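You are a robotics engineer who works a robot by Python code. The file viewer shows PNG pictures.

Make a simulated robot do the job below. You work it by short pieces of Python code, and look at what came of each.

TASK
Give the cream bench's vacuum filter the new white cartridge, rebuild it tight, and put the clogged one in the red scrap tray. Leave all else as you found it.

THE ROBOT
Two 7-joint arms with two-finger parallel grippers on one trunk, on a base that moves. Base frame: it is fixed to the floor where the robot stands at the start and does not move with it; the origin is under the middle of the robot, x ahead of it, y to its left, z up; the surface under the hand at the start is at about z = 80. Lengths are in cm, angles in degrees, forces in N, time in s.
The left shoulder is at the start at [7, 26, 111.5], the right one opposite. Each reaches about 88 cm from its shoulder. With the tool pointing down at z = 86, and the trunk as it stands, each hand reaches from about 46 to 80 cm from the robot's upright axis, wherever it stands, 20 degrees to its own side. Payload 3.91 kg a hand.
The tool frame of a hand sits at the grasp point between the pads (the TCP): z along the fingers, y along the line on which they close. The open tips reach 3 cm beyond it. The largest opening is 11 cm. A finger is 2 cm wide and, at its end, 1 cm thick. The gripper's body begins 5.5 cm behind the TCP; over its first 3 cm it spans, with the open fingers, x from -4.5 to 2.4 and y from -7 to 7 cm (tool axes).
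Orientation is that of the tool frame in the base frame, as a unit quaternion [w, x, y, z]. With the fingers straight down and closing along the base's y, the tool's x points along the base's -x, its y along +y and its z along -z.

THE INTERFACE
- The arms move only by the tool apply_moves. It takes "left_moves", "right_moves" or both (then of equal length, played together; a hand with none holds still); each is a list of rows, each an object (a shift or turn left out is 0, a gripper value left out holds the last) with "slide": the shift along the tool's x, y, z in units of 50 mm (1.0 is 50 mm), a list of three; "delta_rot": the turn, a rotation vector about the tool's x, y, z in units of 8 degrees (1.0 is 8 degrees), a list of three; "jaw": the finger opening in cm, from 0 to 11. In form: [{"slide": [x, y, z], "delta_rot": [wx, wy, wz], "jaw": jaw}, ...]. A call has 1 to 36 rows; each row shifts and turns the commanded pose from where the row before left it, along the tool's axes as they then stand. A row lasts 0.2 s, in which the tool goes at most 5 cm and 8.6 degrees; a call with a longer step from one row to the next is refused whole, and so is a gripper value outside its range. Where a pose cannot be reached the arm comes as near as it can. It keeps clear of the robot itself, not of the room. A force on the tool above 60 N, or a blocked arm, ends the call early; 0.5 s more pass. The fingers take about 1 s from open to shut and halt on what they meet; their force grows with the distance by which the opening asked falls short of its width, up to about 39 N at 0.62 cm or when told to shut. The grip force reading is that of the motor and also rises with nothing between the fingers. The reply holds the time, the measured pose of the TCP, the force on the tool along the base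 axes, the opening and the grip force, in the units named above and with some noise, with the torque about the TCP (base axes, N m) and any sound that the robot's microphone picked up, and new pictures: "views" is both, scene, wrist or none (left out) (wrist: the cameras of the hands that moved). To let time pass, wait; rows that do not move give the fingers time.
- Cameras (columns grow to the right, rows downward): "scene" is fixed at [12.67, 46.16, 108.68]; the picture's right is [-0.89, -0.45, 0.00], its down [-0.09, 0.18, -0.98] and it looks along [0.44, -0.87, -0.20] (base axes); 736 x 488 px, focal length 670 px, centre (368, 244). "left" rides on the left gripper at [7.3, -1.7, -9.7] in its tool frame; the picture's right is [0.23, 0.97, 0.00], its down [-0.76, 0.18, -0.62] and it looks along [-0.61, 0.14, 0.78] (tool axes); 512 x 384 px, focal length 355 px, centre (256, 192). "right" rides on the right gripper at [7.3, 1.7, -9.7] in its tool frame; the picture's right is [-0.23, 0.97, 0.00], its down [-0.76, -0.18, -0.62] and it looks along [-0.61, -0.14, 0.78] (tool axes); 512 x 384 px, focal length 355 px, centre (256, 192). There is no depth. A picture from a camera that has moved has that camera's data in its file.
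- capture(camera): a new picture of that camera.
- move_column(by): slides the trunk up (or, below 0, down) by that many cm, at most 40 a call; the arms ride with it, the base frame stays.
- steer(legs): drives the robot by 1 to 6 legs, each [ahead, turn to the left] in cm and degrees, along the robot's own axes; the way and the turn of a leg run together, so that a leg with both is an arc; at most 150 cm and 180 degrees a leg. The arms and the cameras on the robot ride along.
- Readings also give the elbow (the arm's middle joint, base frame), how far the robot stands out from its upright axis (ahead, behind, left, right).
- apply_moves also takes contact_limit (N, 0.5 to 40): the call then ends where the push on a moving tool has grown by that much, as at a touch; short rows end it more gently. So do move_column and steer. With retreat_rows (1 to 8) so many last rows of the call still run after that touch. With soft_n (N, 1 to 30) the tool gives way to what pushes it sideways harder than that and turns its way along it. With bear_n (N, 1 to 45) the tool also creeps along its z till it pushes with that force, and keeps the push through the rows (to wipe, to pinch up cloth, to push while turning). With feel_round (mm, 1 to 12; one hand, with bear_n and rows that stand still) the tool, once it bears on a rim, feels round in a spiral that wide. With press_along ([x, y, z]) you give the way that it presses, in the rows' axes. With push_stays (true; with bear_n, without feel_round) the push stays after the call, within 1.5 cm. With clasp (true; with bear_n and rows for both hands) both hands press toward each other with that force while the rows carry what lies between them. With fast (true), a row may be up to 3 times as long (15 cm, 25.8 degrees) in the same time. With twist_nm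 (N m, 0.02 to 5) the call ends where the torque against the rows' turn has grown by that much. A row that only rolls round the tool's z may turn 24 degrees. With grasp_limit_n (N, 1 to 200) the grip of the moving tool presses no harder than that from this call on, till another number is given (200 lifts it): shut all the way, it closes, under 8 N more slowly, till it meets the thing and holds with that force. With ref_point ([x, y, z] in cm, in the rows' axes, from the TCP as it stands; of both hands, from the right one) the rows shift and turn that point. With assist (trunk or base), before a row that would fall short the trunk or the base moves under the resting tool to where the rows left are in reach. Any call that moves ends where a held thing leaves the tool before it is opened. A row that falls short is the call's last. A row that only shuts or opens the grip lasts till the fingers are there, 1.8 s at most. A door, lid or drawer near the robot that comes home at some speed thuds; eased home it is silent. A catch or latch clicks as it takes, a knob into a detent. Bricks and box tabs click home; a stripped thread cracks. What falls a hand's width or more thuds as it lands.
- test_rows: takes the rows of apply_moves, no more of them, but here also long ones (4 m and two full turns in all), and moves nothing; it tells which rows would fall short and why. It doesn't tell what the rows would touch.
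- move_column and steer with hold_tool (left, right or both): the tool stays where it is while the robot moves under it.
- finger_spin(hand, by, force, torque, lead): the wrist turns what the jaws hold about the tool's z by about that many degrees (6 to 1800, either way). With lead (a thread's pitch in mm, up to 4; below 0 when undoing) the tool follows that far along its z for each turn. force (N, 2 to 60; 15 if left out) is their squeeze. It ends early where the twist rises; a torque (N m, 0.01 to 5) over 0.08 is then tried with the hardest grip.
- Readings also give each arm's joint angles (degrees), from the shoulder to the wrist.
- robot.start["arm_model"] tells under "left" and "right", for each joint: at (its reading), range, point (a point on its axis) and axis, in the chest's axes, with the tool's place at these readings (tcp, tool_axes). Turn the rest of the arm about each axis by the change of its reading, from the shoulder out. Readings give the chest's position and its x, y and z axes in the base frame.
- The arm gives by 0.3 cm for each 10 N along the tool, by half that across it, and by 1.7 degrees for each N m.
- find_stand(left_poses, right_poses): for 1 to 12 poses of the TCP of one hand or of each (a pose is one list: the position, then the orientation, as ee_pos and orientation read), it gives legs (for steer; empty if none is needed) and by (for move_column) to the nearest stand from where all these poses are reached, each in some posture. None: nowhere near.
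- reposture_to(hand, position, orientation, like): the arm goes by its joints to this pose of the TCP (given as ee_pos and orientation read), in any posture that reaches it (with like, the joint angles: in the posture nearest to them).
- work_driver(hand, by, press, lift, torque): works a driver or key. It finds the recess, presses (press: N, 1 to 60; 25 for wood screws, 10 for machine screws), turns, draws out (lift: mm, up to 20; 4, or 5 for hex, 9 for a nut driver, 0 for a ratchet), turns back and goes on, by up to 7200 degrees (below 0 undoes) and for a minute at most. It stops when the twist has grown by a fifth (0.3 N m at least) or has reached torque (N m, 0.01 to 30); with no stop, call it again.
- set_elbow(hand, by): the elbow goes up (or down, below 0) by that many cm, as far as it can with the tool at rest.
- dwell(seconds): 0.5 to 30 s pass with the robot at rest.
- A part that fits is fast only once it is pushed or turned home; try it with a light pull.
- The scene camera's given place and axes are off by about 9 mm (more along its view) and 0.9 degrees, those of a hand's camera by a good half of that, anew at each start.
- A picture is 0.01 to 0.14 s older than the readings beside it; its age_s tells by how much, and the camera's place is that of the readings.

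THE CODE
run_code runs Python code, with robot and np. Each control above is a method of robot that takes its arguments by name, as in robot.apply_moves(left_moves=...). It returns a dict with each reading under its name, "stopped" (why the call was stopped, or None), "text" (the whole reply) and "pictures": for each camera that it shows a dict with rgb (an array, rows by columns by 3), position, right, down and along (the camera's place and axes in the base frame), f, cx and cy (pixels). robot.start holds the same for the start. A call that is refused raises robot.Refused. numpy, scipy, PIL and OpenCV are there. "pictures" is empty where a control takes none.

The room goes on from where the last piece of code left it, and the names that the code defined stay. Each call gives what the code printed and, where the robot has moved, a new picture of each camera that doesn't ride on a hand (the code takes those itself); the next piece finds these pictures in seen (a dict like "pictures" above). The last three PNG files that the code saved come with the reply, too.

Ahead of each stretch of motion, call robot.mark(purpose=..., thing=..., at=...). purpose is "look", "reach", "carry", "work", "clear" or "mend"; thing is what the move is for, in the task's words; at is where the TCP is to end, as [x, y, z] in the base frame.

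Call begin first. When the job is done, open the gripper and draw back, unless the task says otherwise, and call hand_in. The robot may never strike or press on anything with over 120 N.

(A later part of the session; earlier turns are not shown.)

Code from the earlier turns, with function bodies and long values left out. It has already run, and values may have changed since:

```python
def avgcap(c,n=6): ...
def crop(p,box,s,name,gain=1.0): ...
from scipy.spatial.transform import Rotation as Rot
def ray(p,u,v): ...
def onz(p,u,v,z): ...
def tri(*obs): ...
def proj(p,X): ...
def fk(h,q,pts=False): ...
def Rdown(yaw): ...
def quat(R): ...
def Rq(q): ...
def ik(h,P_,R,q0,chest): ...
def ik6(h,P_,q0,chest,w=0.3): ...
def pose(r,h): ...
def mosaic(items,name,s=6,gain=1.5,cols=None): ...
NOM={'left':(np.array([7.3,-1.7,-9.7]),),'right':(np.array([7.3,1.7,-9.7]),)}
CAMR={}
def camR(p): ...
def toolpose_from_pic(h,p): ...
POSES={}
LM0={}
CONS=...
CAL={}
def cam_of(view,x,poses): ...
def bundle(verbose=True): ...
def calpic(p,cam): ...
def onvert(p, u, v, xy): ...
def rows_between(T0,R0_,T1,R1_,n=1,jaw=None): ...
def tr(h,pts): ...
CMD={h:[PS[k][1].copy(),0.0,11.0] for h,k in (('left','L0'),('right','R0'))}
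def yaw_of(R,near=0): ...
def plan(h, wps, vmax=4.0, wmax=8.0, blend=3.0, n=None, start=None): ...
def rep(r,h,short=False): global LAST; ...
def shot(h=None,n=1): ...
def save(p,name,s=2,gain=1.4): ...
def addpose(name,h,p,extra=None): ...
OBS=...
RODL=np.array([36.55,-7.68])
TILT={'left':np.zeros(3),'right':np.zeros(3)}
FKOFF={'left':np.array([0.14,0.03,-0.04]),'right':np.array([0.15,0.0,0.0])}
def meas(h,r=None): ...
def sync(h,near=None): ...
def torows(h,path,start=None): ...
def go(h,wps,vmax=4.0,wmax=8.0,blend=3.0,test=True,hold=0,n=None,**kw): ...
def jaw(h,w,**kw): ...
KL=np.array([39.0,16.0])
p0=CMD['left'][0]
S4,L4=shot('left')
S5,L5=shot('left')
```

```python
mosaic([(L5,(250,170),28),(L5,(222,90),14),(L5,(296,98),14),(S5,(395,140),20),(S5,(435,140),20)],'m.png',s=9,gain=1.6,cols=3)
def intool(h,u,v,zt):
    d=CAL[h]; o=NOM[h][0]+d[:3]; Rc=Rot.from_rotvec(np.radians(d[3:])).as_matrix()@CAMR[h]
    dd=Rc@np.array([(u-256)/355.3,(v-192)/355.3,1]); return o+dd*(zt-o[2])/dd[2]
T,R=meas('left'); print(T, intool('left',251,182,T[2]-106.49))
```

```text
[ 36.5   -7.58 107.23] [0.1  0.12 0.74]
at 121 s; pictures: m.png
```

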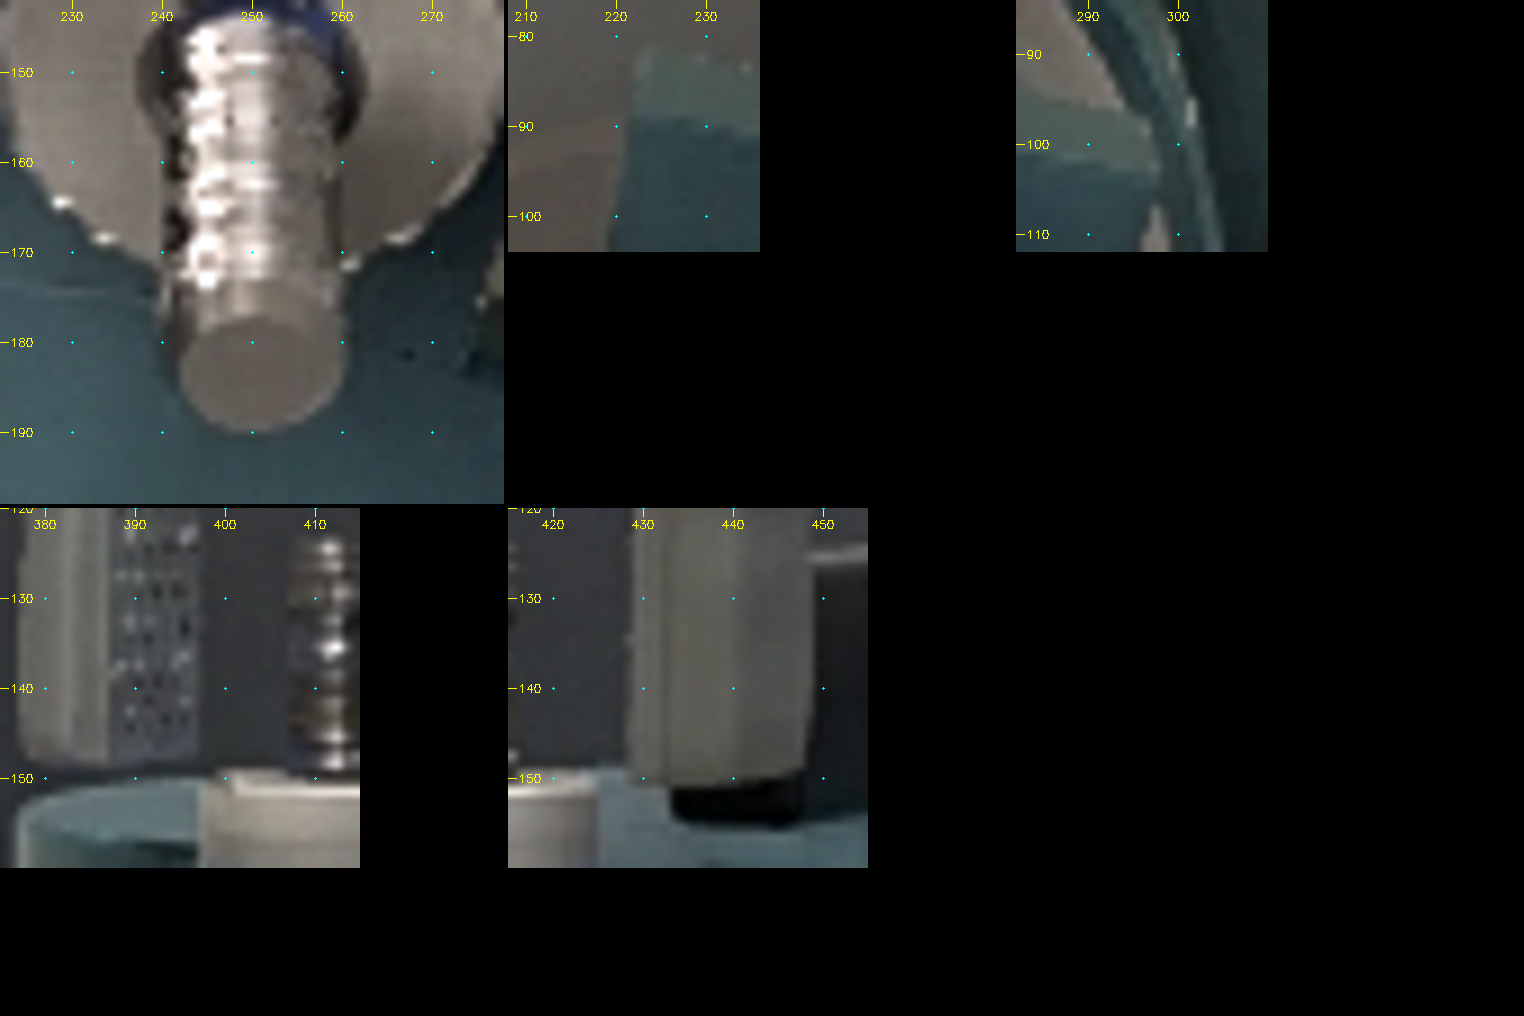

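```python
def addpose(name,h,p):
    T,R=meas(h); POSES[name]=(h,T,R)
addpose('L5','left',L5)
OBS+=[('L5','rodL',251,183.5,.6),('L5','ear2',222,88.7,.8),('L5','ear1',297.8,103.2,.8),
('S',('f','L5',1,1,1.88),387,148.6,.7),('S',('f','L5',-1,1,1.88),397,147.6,.6),('S',('f','L5',1,-1,1.88),428.2,151,.5)]
PS=bundle(False); _,T,R=PS['L5']; d=LM0['rodL']-T; print(T,d,CAL)
tgt=CMD['left'][0]+np.array([d[0],d[1],-0.72])
r=go('left',[(tgt,None,3.3)],vmax=0.6)
robot.mark(purpose='reach',thing='left white spacer',at=list(tgt))
r=jaw('left',0,grasp_limit_n=15)
S6,L6=shot('left'); save(L6,'l.png'); crop(S6,(340,60,520,190),7,'s.png',1.6)
SPL=meas('left')[0]; print(SPL)
```

```text
[ 36.48  -7.63 107.24] [ 0.1  -0.01 -0.78] {'S': array([ 0.03, -0.31, -0.44,  0.39,  0.35,  0.79]), 'left': array([ 0.43,  0.17,  0.05, -0.61,  0.15,  0.49]), 'right': array([ 0.18,  0.39,  0.16, -0.45, -0.  ,  0.51]), 'tip': array([-0.04,  0.06, -0.06])}
t=122.0 left pos[ 36.57  -7.57 106.66] fk[ 36.51  -7.52 106.72] cmd[ 36.65  -7.69 106.58] yaw 268.2 tilt[ 0.16 -0.  ] F[0.1, -0.1, -1.2] M[-0.01, 0.0, 0.01] w=3.29 gf=0.0 q=[134.3, -8.5, -96.3, 101.2, -66.1, 39.9, 114.2] chest=[0.02, -0.01, 111.32] stop=None
    ["left joints allow a turn about the tool's z of: [300.0, -60.0]"]
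t=123.2 left pos[ 36.56  -7.55 106.64] fk[ 36.51  -7.52 106.67] cmd[ 36.65  -7.69 106.58] yaw 268.2 tilt[ 0.16 -0.  ] F[0.7, -0.2, 0.2] M[-0.02, -0.01, 0.0] w=2.33 gf=13.7 q=[134.2, -8.5, -96.3, 101.2, -66.1, 39.9, 114.2] chest=[0.02, -0.01, 111.32] stop=None
    ['left_mean force: [0.07, -0.05, 0.07]', 'right_mean force: [-0.15, 0.03, -0.1]', "left joints allow a turn about the tool's z of: [300.0, -60.0]"]
[ 36.59  -7.57 106.66]
at 123 s; pictures: scene, l.png, s.png
```

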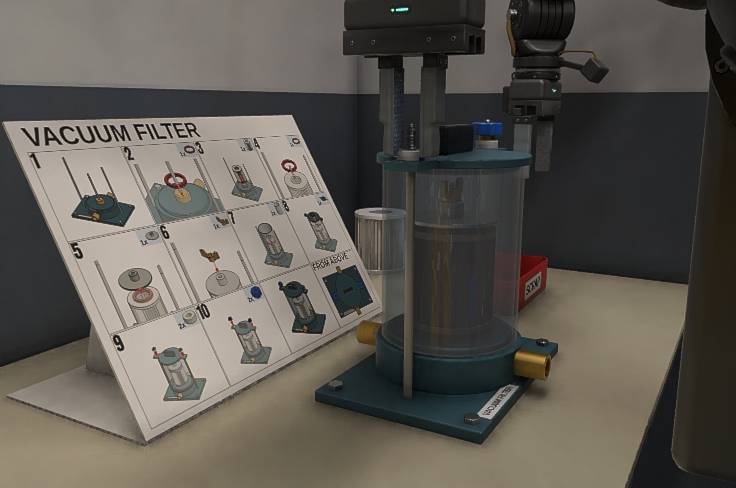

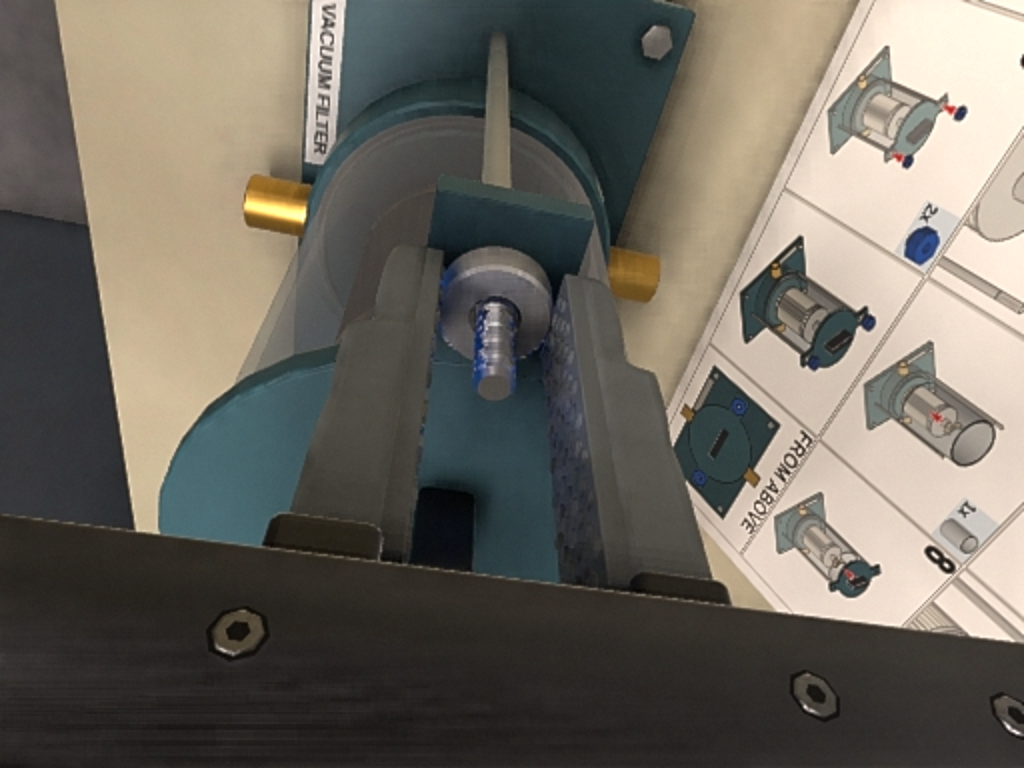

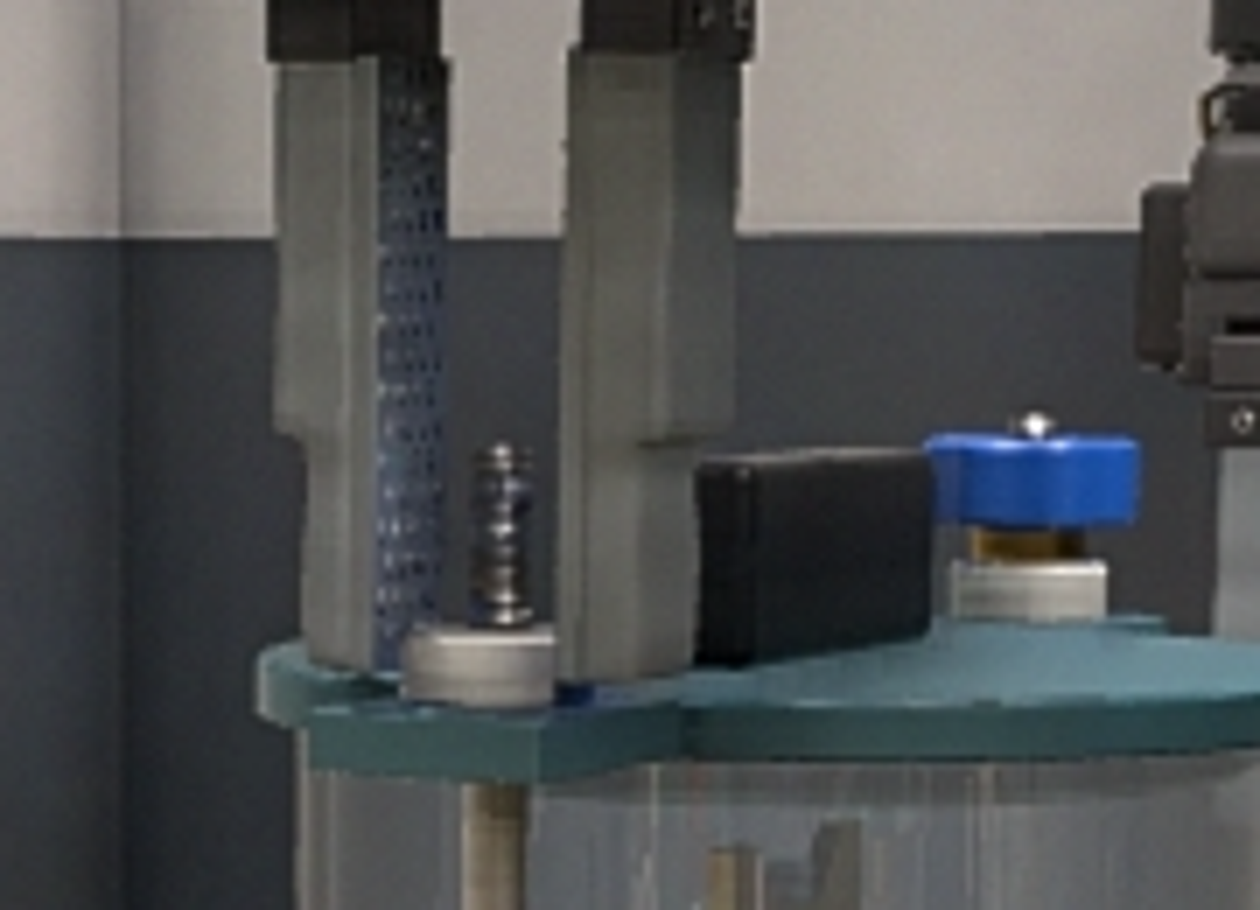

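```python
SPLcmd=CMD['left'][0].copy()
robot.mark(purpose='carry',thing='left white spacer: hold it aside',at=[42,25,110])
p0=CMD['left'][0]
r=go('left',[((p0[0],p0[1],112.0),None),((42,25,111),268)],blend=[1.5],vmax=3.5)
S7,L7=shot('left'); save(L7,'l.png')
qR=np.array(LAST['right_joint angles'])
for dz in (20,28,31):
    chest=np.array([0,0,111.4+dz])
    for P_ in [(35.9,-26.3,108),(35.9,-26.3,113),(36.2,-17,97),(36.2,-17,113),(36.2,-22,124),(43,-1,124),(43,-1,102),(25,-55,85),(24,-37,83.2),(20,-37,83.2),(30,-37,83.2),(44,-63,91),(42,-48,91),(57,-50,98),(63,-54,91)]:
        q,e,mg,y0,el=ik6('right',np.array(P_),np.array([100,30,-115,110,-60,10]),chest,w=0.1)
        print(dz,P_,np.round(q).astype(int),round(e,2),round(mg),round(y0),np.round(el))
```

```text
t=126.3 left pos[ 41.78  25.13 110.99] fk[ 41.72  25.17 111.02] cmd[ 42.  25. 111.] yaw 268.2 tilt[ 0.24 -0.08] F[-0.3, 0.6, 0.6] M[0.01, 0.0, -0.03] w=2.33 gf=14.4 q=[148.4, 33.8, -119.8, 119.8, -72.1, 43.3, 78.4] chest=[0.0, 0.0, 111.37] stop=None
    ["left joints allow a turn about the tool's z of: [250.0, -90.0]"]
20 (35.9, -26.3, 108) [ 118   39 -123  143  -64    2] 0.0 1 -171 [ 35. -48. 145.]
20 (35.9, -26.3, 113) [ 127   40 -121  144  -64   12] 0.0 0 -171 [ 33. -48. 149.]
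20 (36.2, -17, 97) [  97   20 -121  132  -64  -13] 0.0 12 -163 [ 43. -37. 134.]
20 (36.2, -17, 113) [ 124   23 -115  140  -60   12] 0.0 4 -157 [ 38. -38. 150.]
20 (36.2, -22, 124) [ 141   35 -112  138  -65   34] 0.0 6 -168 [ 29. -45. 156.]
20 (43, -1, 124) [ 133    2 -109  106  -60   37] 0.0 24 -163 [ 35. -24. 157.]
20 (43, -1, 102) [ 104   -2 -115  107  -62    6] 0.0 21 -163 [ 44. -22. 139.]
20 (25, -55, 85) [ 20  87 -66 111 -47 -17] 0.0 33 106 [ 10. -64. 127.]
20 (24, -37, 83.2) [ 49  66 -99 129 -59 -41] 0.0 15 143 [ 20. -59. 119.]
20 (20, -37, 83.2) [ 42  69 -98 133 -56 -47] 0.0 11 140 [ 18. -60. 119.]
20 (30, -37, 83.2) [  58   62 -102  122  -61  -33] 0.0 22 143 [ 24. -58. 120.]
20 (44, -63, 91) [  79   69 -106   72  -64    4] 0.0 20 94 [ 23. -60. 128.]
20 (42, -48, 91) [  82   67 -108  102  -65   -9] 0.0 19 124 [ 24. -60. 128.]
20 (57, -50, 98) [  95   47 -119   68  -68   13] 0.0 16 112 [ 35. -52. 132.]
20 (63, -54, 91) [  81   27 -142   22  -51   45] 0.0 5 106 [ 41. -42. 124.]
28 (35.9, -26.3, 108) [ 103   38 -123  138  -66  -11] 0.0 6 -175 [ 38. -47. 145.]
28 (35.9, -26.3, 113) [ 112   38 -123  142  -65   -3] 0.0 2 -172 [ 37. -47. 150.]
28 (36.2, -17, 97) [  83   21 -121  122  -64  -22] 0.0 20 -173 [ 43. -37. 134.]
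28 (36.2, -17, 113) [ 111   21 -119  138  -62   -2] 0.0 6 -158 [ 41. -37. 151.]
28 (36.2, -22, 124) [ 130   33 -116  142  -62   18] 0.0 2 -164 [ 33. -44. 160.]
28 (43, -1, 124) [ 123    1 -111  109  -60   25] 0.0 24 -161 [ 39. -24. 159.]
28 (43, -1, 102) [  92   -2 -117  100  -63   -3] 0.0 21 -169 [ 45. -22. 139.]
28 (25, -55, 85) [ 36  78 -93  99 -34 -17] 0.0 45 102 [ 13. -62. 131.]
28 (24, -37, 83.2) [ 34  62 -92 114 -45 -42] 0.0 30 125 [ 18. -58. 122.]
28 (20, -37, 83.2) [ 21  64 -82 118 -43 -47] 0.0 26 120 [ 14. -59. 121.]
28 (30, -37, 83.2) [ 43  58 -95 107 -50 -35] 0.0 34 128 [ 22. -56. 122.]
28 (44, -63, 91) [ 62  63 -95  60 -58   4] 0.0 26 89 [ 24. -58. 130.]
28 (42, -48, 91) [  65   62 -100   92  -58  -12] 0.0 26 117 [ 25. -58. 130.]
28 (57, -50, 98) [  82   45 -111   59  -64    8] 0.0 20 107 [ 35. -51. 134.]
28 (63, -54, 91) [  70   24 -147   14  -36   49] 1.29 0 117 [ 39. -40. 125.]
31 (35.9, -26.3, 108) [  97   38 -122  135  -66  -15] 0.0 9 -178 [ 38. -47. 144.]
31 (35.9, -26.3, 113) [ 107   38 -123  140  -65   -8] 0.0 4 -174 [ 38. -47. 150.]
31 (36.2, -17, 97) [  78   22 -119  118  -64  -25] 0.0 20 -177 [ 42. -38. 134.]
31 (36.2, -17, 113) [ 106   20 -120  136  -63   -7] 0.0 8 -160 [ 42. -37. 151.]
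31 (36.2, -22, 124) [ 125   32 -118  142  -62   12] 0.0 2 -164 [ 35. -44. 161.]
31 (43, -1, 124) [ 119    0 -112  110  -60   21] 0.0 23 -161 [ 41. -23. 160.]
31 (43, -1, 102) [  87   -2 -117   96  -64   -6] 0.0 20 -172 [ 45. -22. 139.]
31 (25, -55, 85) [ 30  75 -88  93 -32 -16] 0.0 51 100 [ 13. -62. 131.]
31 (24, -37, 83.2) [  36   59 -100  109  -38  -40] 0.0 35 122 [ 20. -57. 124.]
31 (20, -37, 83.2) [ 25  62 -91 112 -34 -45] 0.0 32 116 [ 16. -58. 124.]
31 (30, -37, 83.2) [ 43  55 -99 102 -44 -34] 0.0 40 124 [ 23. -55. 124.]
31 (44, -63, 91) [ 58  60 -93  54 -55   4] 0.0 29 86 [ 25. -57. 131.]
31 (42, -48, 91) [  61   60 -100   87  -54  -12] 0.0 30 114 [ 26. -57. 131.]
31 (57, -50, 98) [  77   43 -108   54  -63    8] 0.0 21 104 [ 36. -50. 135.]
31 (63, -54, 91) [  67   24 -147   13  -31   48] 2.19 0 120 [ 38. -40. 126.]
at 126 s; pictures: scene, l.png
```

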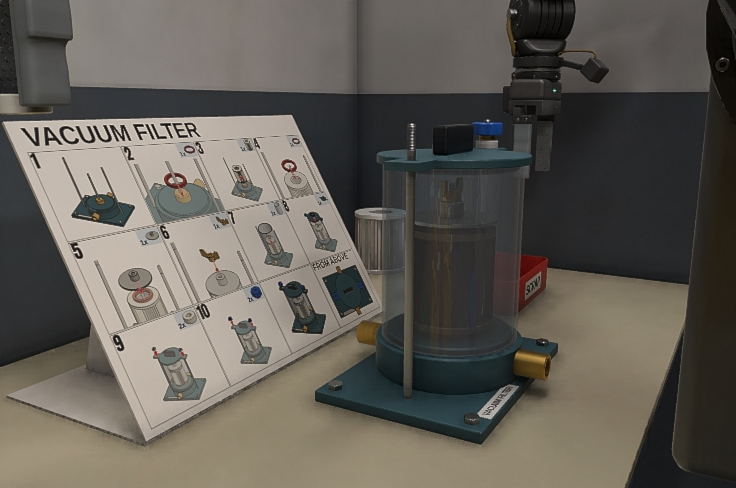

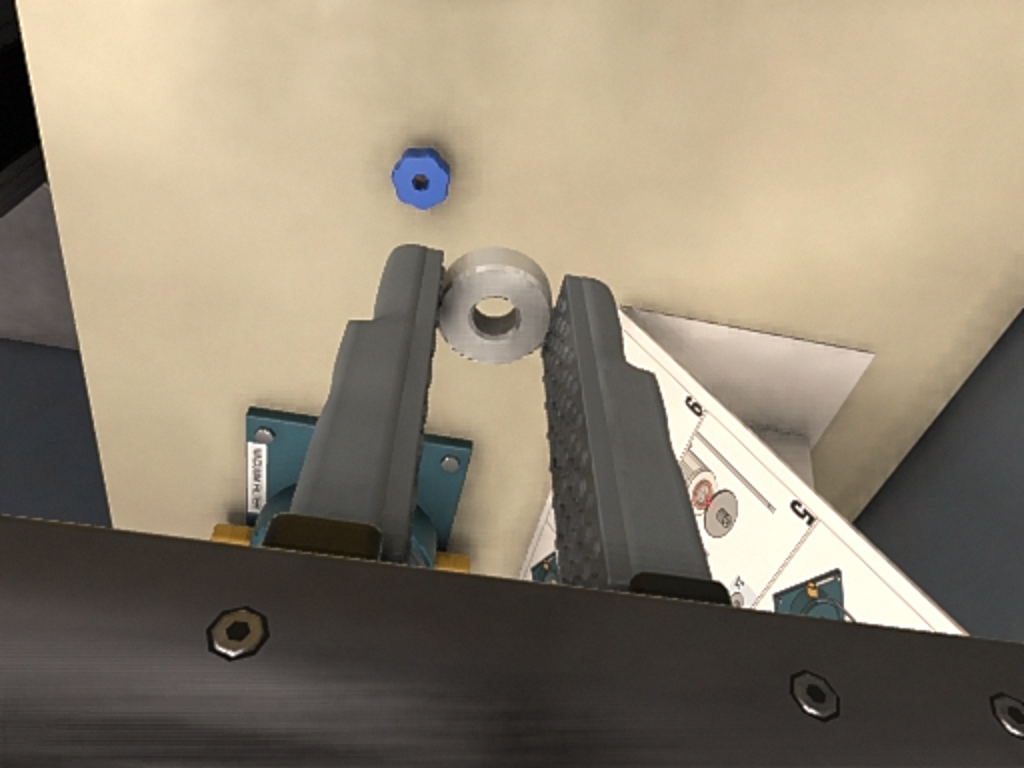

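```python
chest=np.array([0,0,139.4])
for P_ in [(36,-28,114),(37,-32,116),(38,-36,116)]:
    q1,e,mg=ik('right',np.array(P_),Rdown(88),np.array([112,38,-123,140,-65,-3,100]),chest); print(P_,np.round(q1),e,mg)
    for t in np.linspace(0,1,9):
        p,R,pts=fk('right',qR+(q1-qR)*t,True); print('   ',round(t,2),np.round(p+chest),np.round(R[:,2],2),np.round(pts[3]+chest))
```

```text
(36, -28, 114) [ 115.   42. -124.  142.  -66.   -1.   96.] 0.0027542282251606727 2.1119691531391425
    0.0 [ 37. -51. 129.] [ 0.  0. -1.] [ 13. -57. 160.]
    0.12 [ 33. -53. 125.] [ 0.04  0.13 -0.99] [  8. -61. 155.]
    0.25 [ 32. -50. 119.] [ 0.07  0.27 -0.96] [  7. -63. 148.]
    0.38 [ 32. -44. 114.] [ 0.06  0.4  -0.91] [  9. -64. 141.]
    0.5 [ 34. -37. 112.] [ 0.01  0.48 -0.88] [ 14. -63. 136.]
    0.62 [ 35. -30. 111.] [-0.06  0.48 -0.87] [ 20. -61. 135.]
    0.75 [ 35. -26. 112.] [-0.1   0.4  -0.91] [ 27. -58. 137.]
    0.88 [ 35. -25. 112.] [-0.09  0.23 -0.97] [ 32. -54. 143.]
    1.0 [ 36. -28. 114.] [-0.  0. -1.] [ 35. -49. 150.]
(37, -32, 116) [ 120.   50. -125.  139.  -69.    4.   87.] 0.0021791426561782942 4.564537614125101
    0.0 [ 37. -51. 129.] [ 0.  0. -1.] [ 13. -57. 160.]
    0.12 [ 33. -53. 125.] [ 0.04  0.12 -0.99] [  8. -61. 155.]
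    0.25 [ 31. -51. 120.] [ 0.07  0.25 -0.96] [  6. -63. 149.]
    0.38 [ 32. -46. 116.] [ 0.06  0.38 -0.92] [  8. -64. 142.]
    0.5 [ 33. -40. 113.] [ 0.02  0.45 -0.89] [ 12. -64. 138.]
    0.62 [ 35. -34. 113.] [-0.03  0.46 -0.89] [ 18. -62. 137.]
    0.75 [ 35. -30. 113.] [-0.08  0.38 -0.92] [ 24. -60. 139.]
    0.88 [ 36. -30. 114.] [-0.07  0.22 -0.97] [ 29. -57. 144.]
    1.0 [ 37. -32. 116.] [-0.  0. -1.] [ 31. -53. 151.]
(38, -36, 116) [ 121.   56. -126.  135.  -71.    5.   76.] 0.001472537378486257 8.969067599221802
    0.0 [ 37. -51. 129.] [ 0.  0. -1.] [ 13. -57. 160.]
    0.12 [ 33. -54. 126.] [ 0.04  0.1  -0.99] [  8. -60. 156.]
    0.25 [ 31. -52. 121.] [ 0.07  0.23 -0.97] [  6. -63. 150.]
    0.38 [ 31. -48. 117.] [ 0.07  0.34 -0.94] [  6. -64. 144.]
    0.5 [ 33. -43. 114.] [ 0.04  0.42 -0.91] [ 10. -64. 139.]
    0.62 [ 34. -38. 112.] [-0.01  0.43 -0.9 ] [ 15. -63. 138.]
    0.75 [ 36. -35. 113.] [-0.05  0.36 -0.93] [ 21. -61. 139.]
    0.88 [ 37. -34. 114.] [-0.05  0.21 -0.98] [ 26. -59. 143.]
    1.0 [ 38. -36. 116.] [-0.  0. -1.] [ 28. -56. 150.]
at 126 s; pictures: none, as the robot has not moved
```

```python
robot.mark(purpose='reach',thing='right blue knob of the vacuum filter',at=[35.9,-26.3,107.6])
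r=robot.move_column(by=28); CMD['left'][0]=CMD['left'][0]+[0,0,28]; CMD['right'][0]=CMD['right'][0]+[0,0,28]; rep(r,'right')
Ra=robot.capture(camera='right')['pictures']['right']; addpose('Ra','right',Ra); save(Ra,'ra.png')
La=robot.capture(camera='left')['pictures']['left']; save(La,'la.png')
r=robot.reposture_to(hand='right',position=[37,-32,116],orientation=[float(x) for x in quat(Rdown(88))],like=[120,50,-125,139,-69,4,87])
CMD['right']=[np.array([37,-32,116.]),88,11]; rep(r,'right')
Sb,Rb=shot('right'); addpose('Rb','right',Rb); save(Rb,'r.png')
```

```text
t=130.4 right pos[ 36.82 -51.09 129.13] fk[ 36.85 -51.13 129.01] cmd[ 36.8  -51.11 129.08] yaw 0.0 tilt[0. 0.] F[-0.3, -0.2, -0.1] M[0.0, 0.0, 0.04] w=11.0 gf=0.1 q=[-9.0, 124.1, 8.8, 118.5, -70.7, 28.2, 128.8] chest=[0.08, -0.03, 139.24] stop=None
t=135.2 right pos[ 36.91 -32.08 115.98] fk[ 37.05 -32.02 115.9 ] cmd[ 37. -32. 116.] yaw 87.9 tilt[-0.16  0.  ] F[-0.4, -0.4, 0.4] M[-0.04, 0.01, -0.02] w=11.0 gf=0.0 q=[117.8, 50.5, -121.4, 139.5, -70.9, 4.5, 87.1] chest=[0.08, -0.02, 139.2] stop=None
at 135 s; pictures: scene, ra.png, la.png, r.png
```

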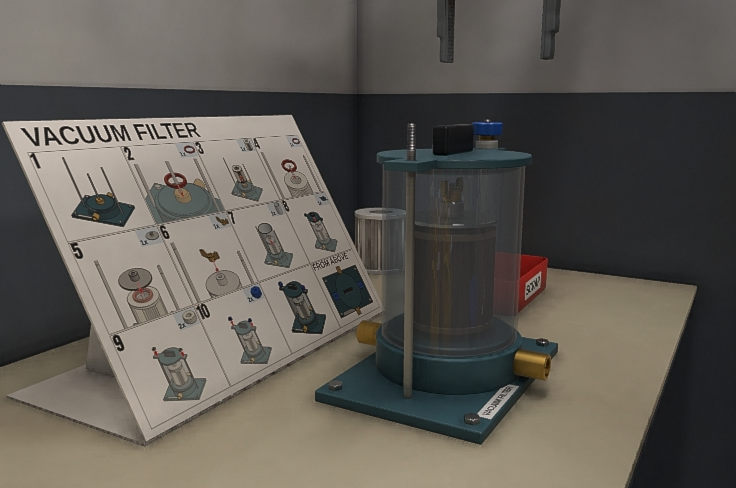

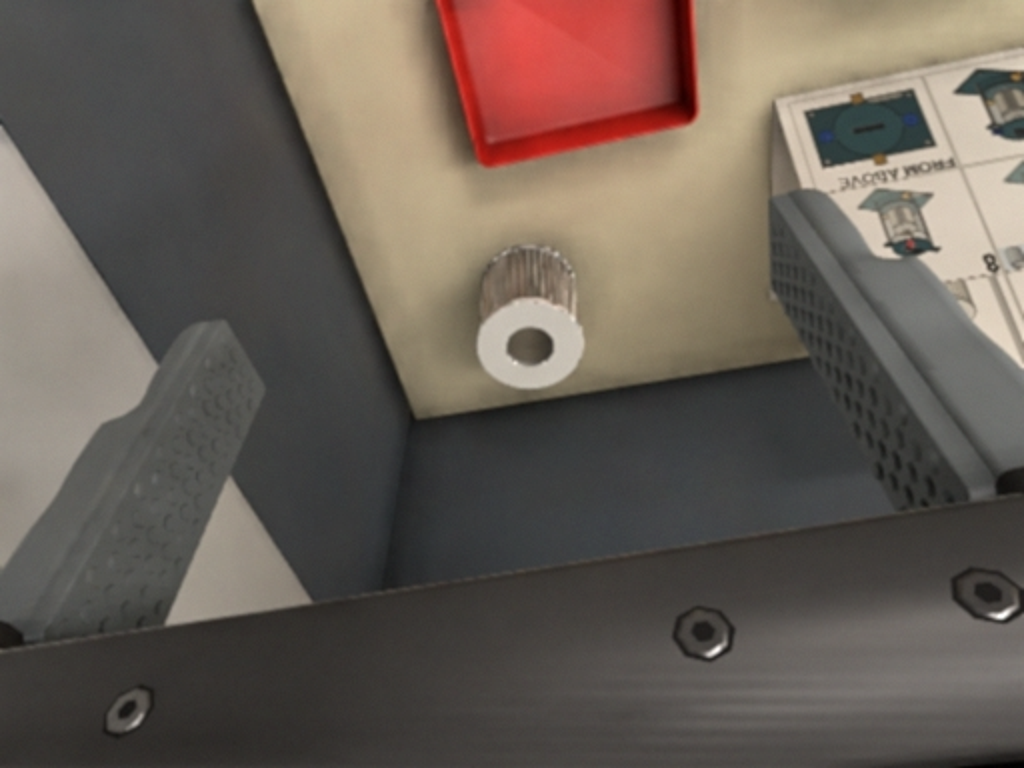

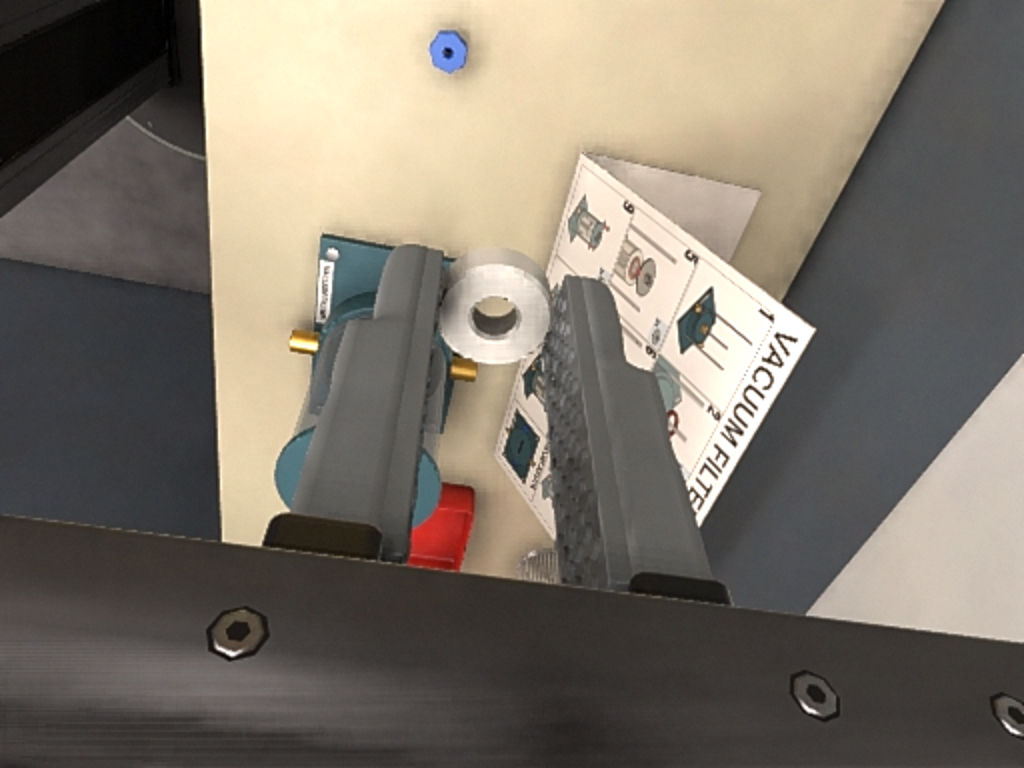

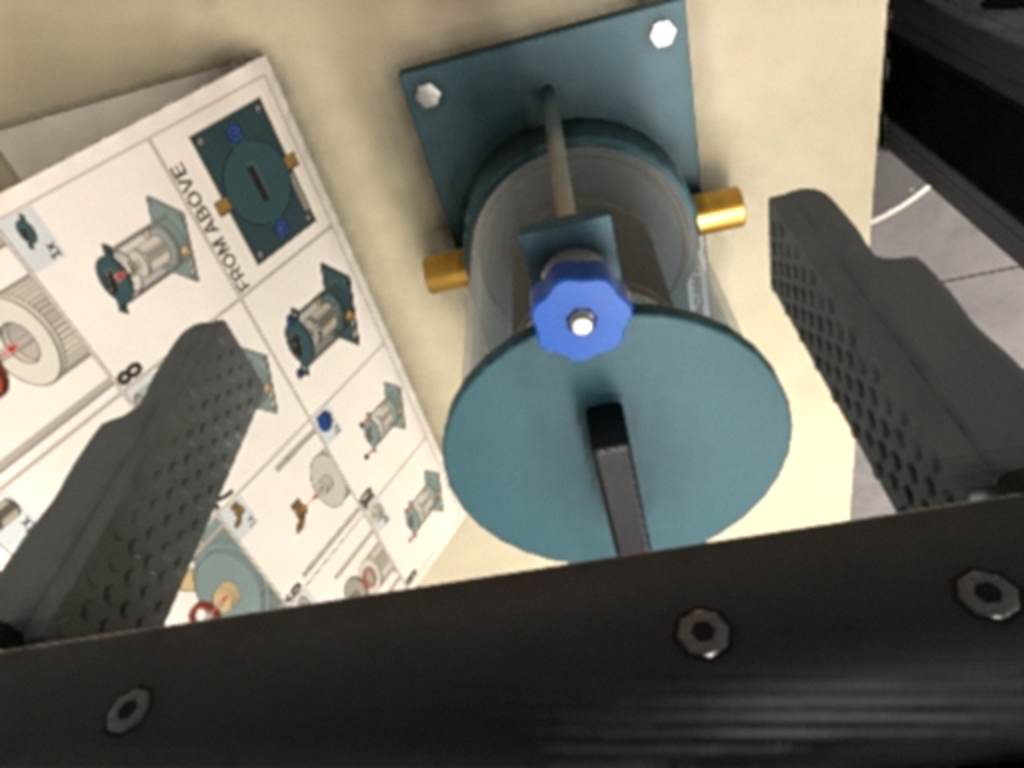

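```python
mosaic([(Rb,(290,160),20),(Rb,(130,40),20),(Rb,(274,48),20),(Rb,(210,42),20),(Rb,(332,16),20),(Ra,(400,55),20),(Sb,(447,50),20),(Sb,(549,48),20),(Sb,(542,345),20),(Ra,(265,172),32)],'m.png',s=8,gain=1.2,cols=4)
Rac=calpic(Ra,'right')
print(onz(Rac,0,61,109.3),onz(Rac,156,300,109.3),onz(Rac,207,209,80.1),onz(Rac,125,0,80.1))
for n,(u,v) in dict(t1=(240,83),t2=(348,61),t3=(218,0)).items(): print(n,onz(Rac,u,v,85))
print(tri((calpic(Sb,'scene'),380.7,211.6),(Rac,265.5,172)))
print(onz(calpic(Sb,'scene'),697,285,80.1))
```

```text
[ 33.76 -71.38 109.3 ] [ 67.12 -72.42 109.3 ] [ 76.52 -71.26  80.1 ] [ 34.91 -69.86  80.1 ]
t1 [ 49.22 -56.16  85.  ]
t2 [ 49.85 -39.62  85.  ]
t3 [ 37.43 -56.    85.  ]
(array([ 63.33, -55.4 ,  89.93]), [np.float64(0.13160755525375994), np.float64(0.131607555253778)])
[ 14.26 -69.08  80.1 ]
at 135 s; pictures: none, as the robot has not moved
```

```python
print(LAST['text'])
mosaic([(Rb,(290,160),20),(Rb,(130,40),20),(Rb,(274,48),20),(Rb,(210,42),20),(Rb,(332,16),20),(Ra,(400,55),20),(Sb,(447,50),20),(Sb,(549,48),20),(Sb,(542,345),20),(Rb,(282,112),24),(Ra,(265,172),24)],'m3.png',s=8,gain=1.2,cols=4)
```

```text
clock: 135.2
left_ee_pos: [41.71, 25.18, 138.91]
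left_orientation: [0.002, 0.718, 0.696, 0.001]
left_wrist_force: [0.1, 0.1, -0.3]
left_moment: [0.01, -0.01, 0.04]
left_grip_width: 2.33
left_gripper_force: 14.2
left_joint angles: [148.6, 33.7, -119.9, 119.7, -72.0, 43.5, 78.4]
left_elbow: [25.64, 44.78, 166.77]
right_ee_pos: [36.91, -32.08, 115.98]
right_orientation: [-0.001, -0.694, 0.72, 0.001]
right_wrist_force: [-0.4, -0.4, 0.4]
right_moment: [-0.04, 0.01, -0.02]
right_grip_width: 11.0
right_gripper_force: 0.0
right_joint angles: [117.8, 50.5, -121.4, 139.5, -70.9, 4.5, 87.1]
right_elbow: [30.75, -53.6, 150.04]
trunk travel left (down, up): [-90.3, 3.7]
robot x, y, heading: [-0.0, -0.01, 0.0]
stands out: [47.4, 28.4, 52.5, 61.3]
chest position: [0.08, -0.02, 139.2]
chest axes: [[1.0, 0.0, -0.0002], [0.0, 1.0, 0.0], [0.0002, 0.0, 1.0]]
at 135 s; pictures: m3.png
```

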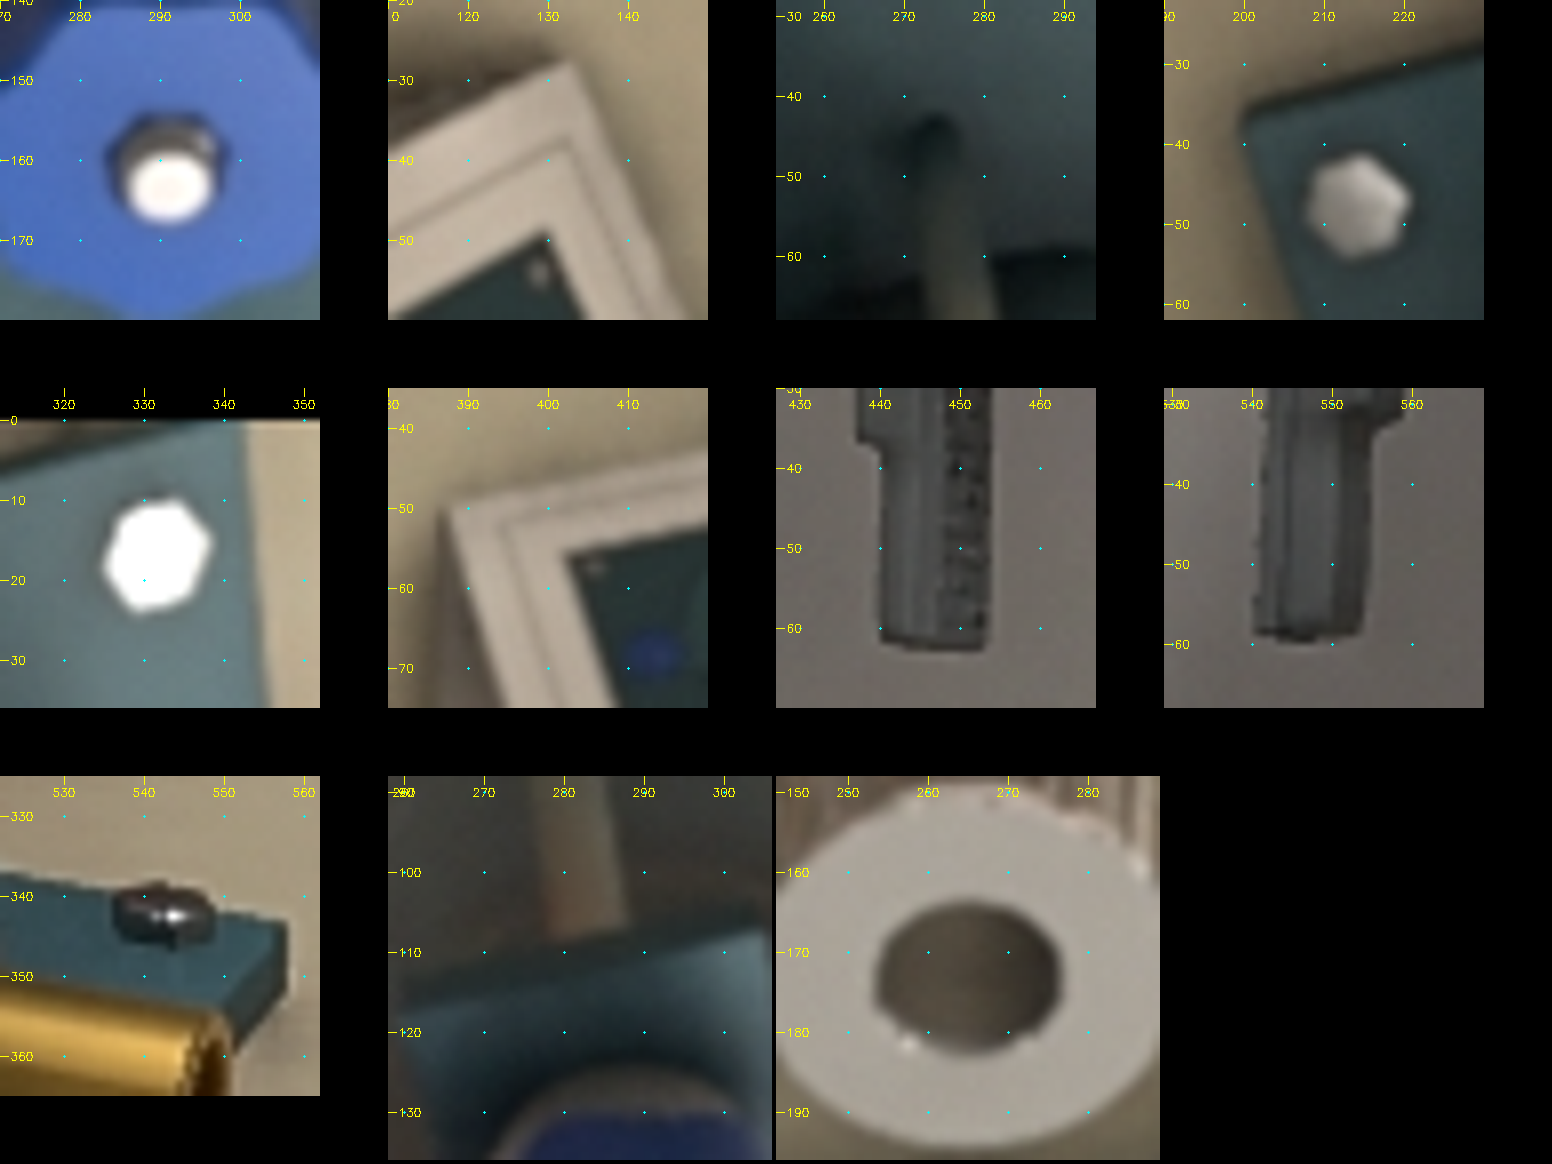

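```python
OBS+=[('Rb','rodR',291,163.3,.6),('S','rodR',487.7,119.2,.6),('Rb','rodRb',273.6,45.5,1.2),('Rb','b3',132.4,37.5,.7),('Rb','b4',130,49,.7),('Ra','b3',393.5,52,.7),('Ra','b4',402,55.7,.7),
('Rb','boltA',331.7,17.5,1),('S','boltA',542.3,340.7,.7),('Ra','newtop',265,173,.6),('S','newtop',380.6,211.6,.6),
('S',('f','Rb',1,-1,5.5),453,62.7,.6),('S',('f','Rb',-1,1,5.5),540.3,58.7,.6)]
CONS+=[lambda L:(L['rodR'][:2]-L['rodRb'][:2])/0.03, lambda L:np.array([L['rodR'][2]-L['rodL'][2],L['rodRb'][2]-L['rodLb'][2]])/0.03]
PS=bundle()
d=LM0['rodR']-LM0['rodL']; print(np.linalg.norm(d),np.degrees(np.arctan2(d[0],-d[1])),(LM0['rodR']+LM0['rodL'])/2)
```

```text
res L5 rodL [-0.91 -0.11]
cost 18.45248562089725
S [ 0.02 -0.28 -0.44  0.38  0.36  0.78] [0.21 0.25 0.18 0.09 0.11 0.12]
left [ 0.44  0.18  0.03 -0.6   0.16  0.51] [0.06 0.05 0.14 0.14 0.15 0.22]
right [ 0.19  0.46  0.17 -0.22 -0.06  0.58] [0.06 0.06 0.14 0.14 0.14 0.21]
tip [-0.04  0.07 -0.06] [0.02 0.02 0.13]
b1 [52.83  9.07 80.57] [0.14 0.14 0.21]
b2 [53.11  8.13 81.17] [0.13 0.13 0.19]
b3 [ 51.69 -31.86  81.16] [0.1  0.11 0.19]
b4 [ 52.21 -30.95  82.04] [0.1  0.11 0.18]
boltA [ 28.79 -27.7   81.67] [0.09 0.13 0.19]
ear1 [ 38.21  -5.63 103.32] [0.05 0.05 0.14]
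ear2 [ 35.1   -5.55 103.32] [0.05 0.05 0.14]
lab1 [ 34.83 -51.57  83.82] [0.08 0.09 0.2 ]
lab2 [ 34.8  -51.56  81.29] [0.09 0.11 0.21]
newtop [ 63.5  -55.56  89.95] [0.16 0.17 0.21]
rodL [ 36.58  -7.65 106.46] [0.04 0.05 0.14]
rodLb [36.57 -7.65 81.22] [0.05 0.06 0.2 ]
rodR [ 35.88 -26.46 106.47] [0.06 0.09 0.14]
rodRb [ 35.88 -26.45  81.22] [0.07 0.09 0.2 ]
18.8211882120879 -2.1306044881103037 [ 36.23 -17.05 106.46]
at 135 s; pictures: none, as the robot has not moved
```

```python
RODR=LM0['rodR'][:2].copy(); C=(LM0['rodR'][:2]+LM0['rodL'][:2])/2
_rep=rep
def rep(r,h,short=False):
    _rep(r,h); print('    elbow',r[h+'_elbow'],'out',r['stands out'])
robot.mark(purpose='reach',thing='right blue knob of the vacuum filter',at=[*RODR,107.6])
r=go('right',[((*RODR,112),88,6),((*RODR,109.9),88,5)],vmax=2,hold=1)
S8,R8=shot('right'); addpose('R8','right',R8); save(R8,'r.png')
mosaic([(R8,(262,140),28),(R8,(192,165),28),(R8,(320,130),28),(S8,(468,108),16),(S8,(510,108),16)],'m.png',s=9,gain=1.6,cols=3)
```

```text
t=137.2 right pos[ 35.92 -26.54 110.03] fk[ 36.   -26.5  109.93] cmd[ 35.88 -26.46 109.9 ] yaw 87.9 tilt[ 0.16 -0.  ] F[-0.1, 1.0, 0.3] M[0.01, 0.04, 0.03] w=5.58 gf=0.1 q=[105.4, 39.3, -120.8, 140.0, -67.3, -8.0, 98.1] chest=[0.06, -0.0, 139.2] stop=None
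    ["right joints allow a turn about the tool's z of: [70.0, -270.0]"]
    elbow [37.44, -47.92, 145.92] out [47.4, 28.4, 52.5, 55.7]
at 137 s; pictures: scene, r.png, m.png
```

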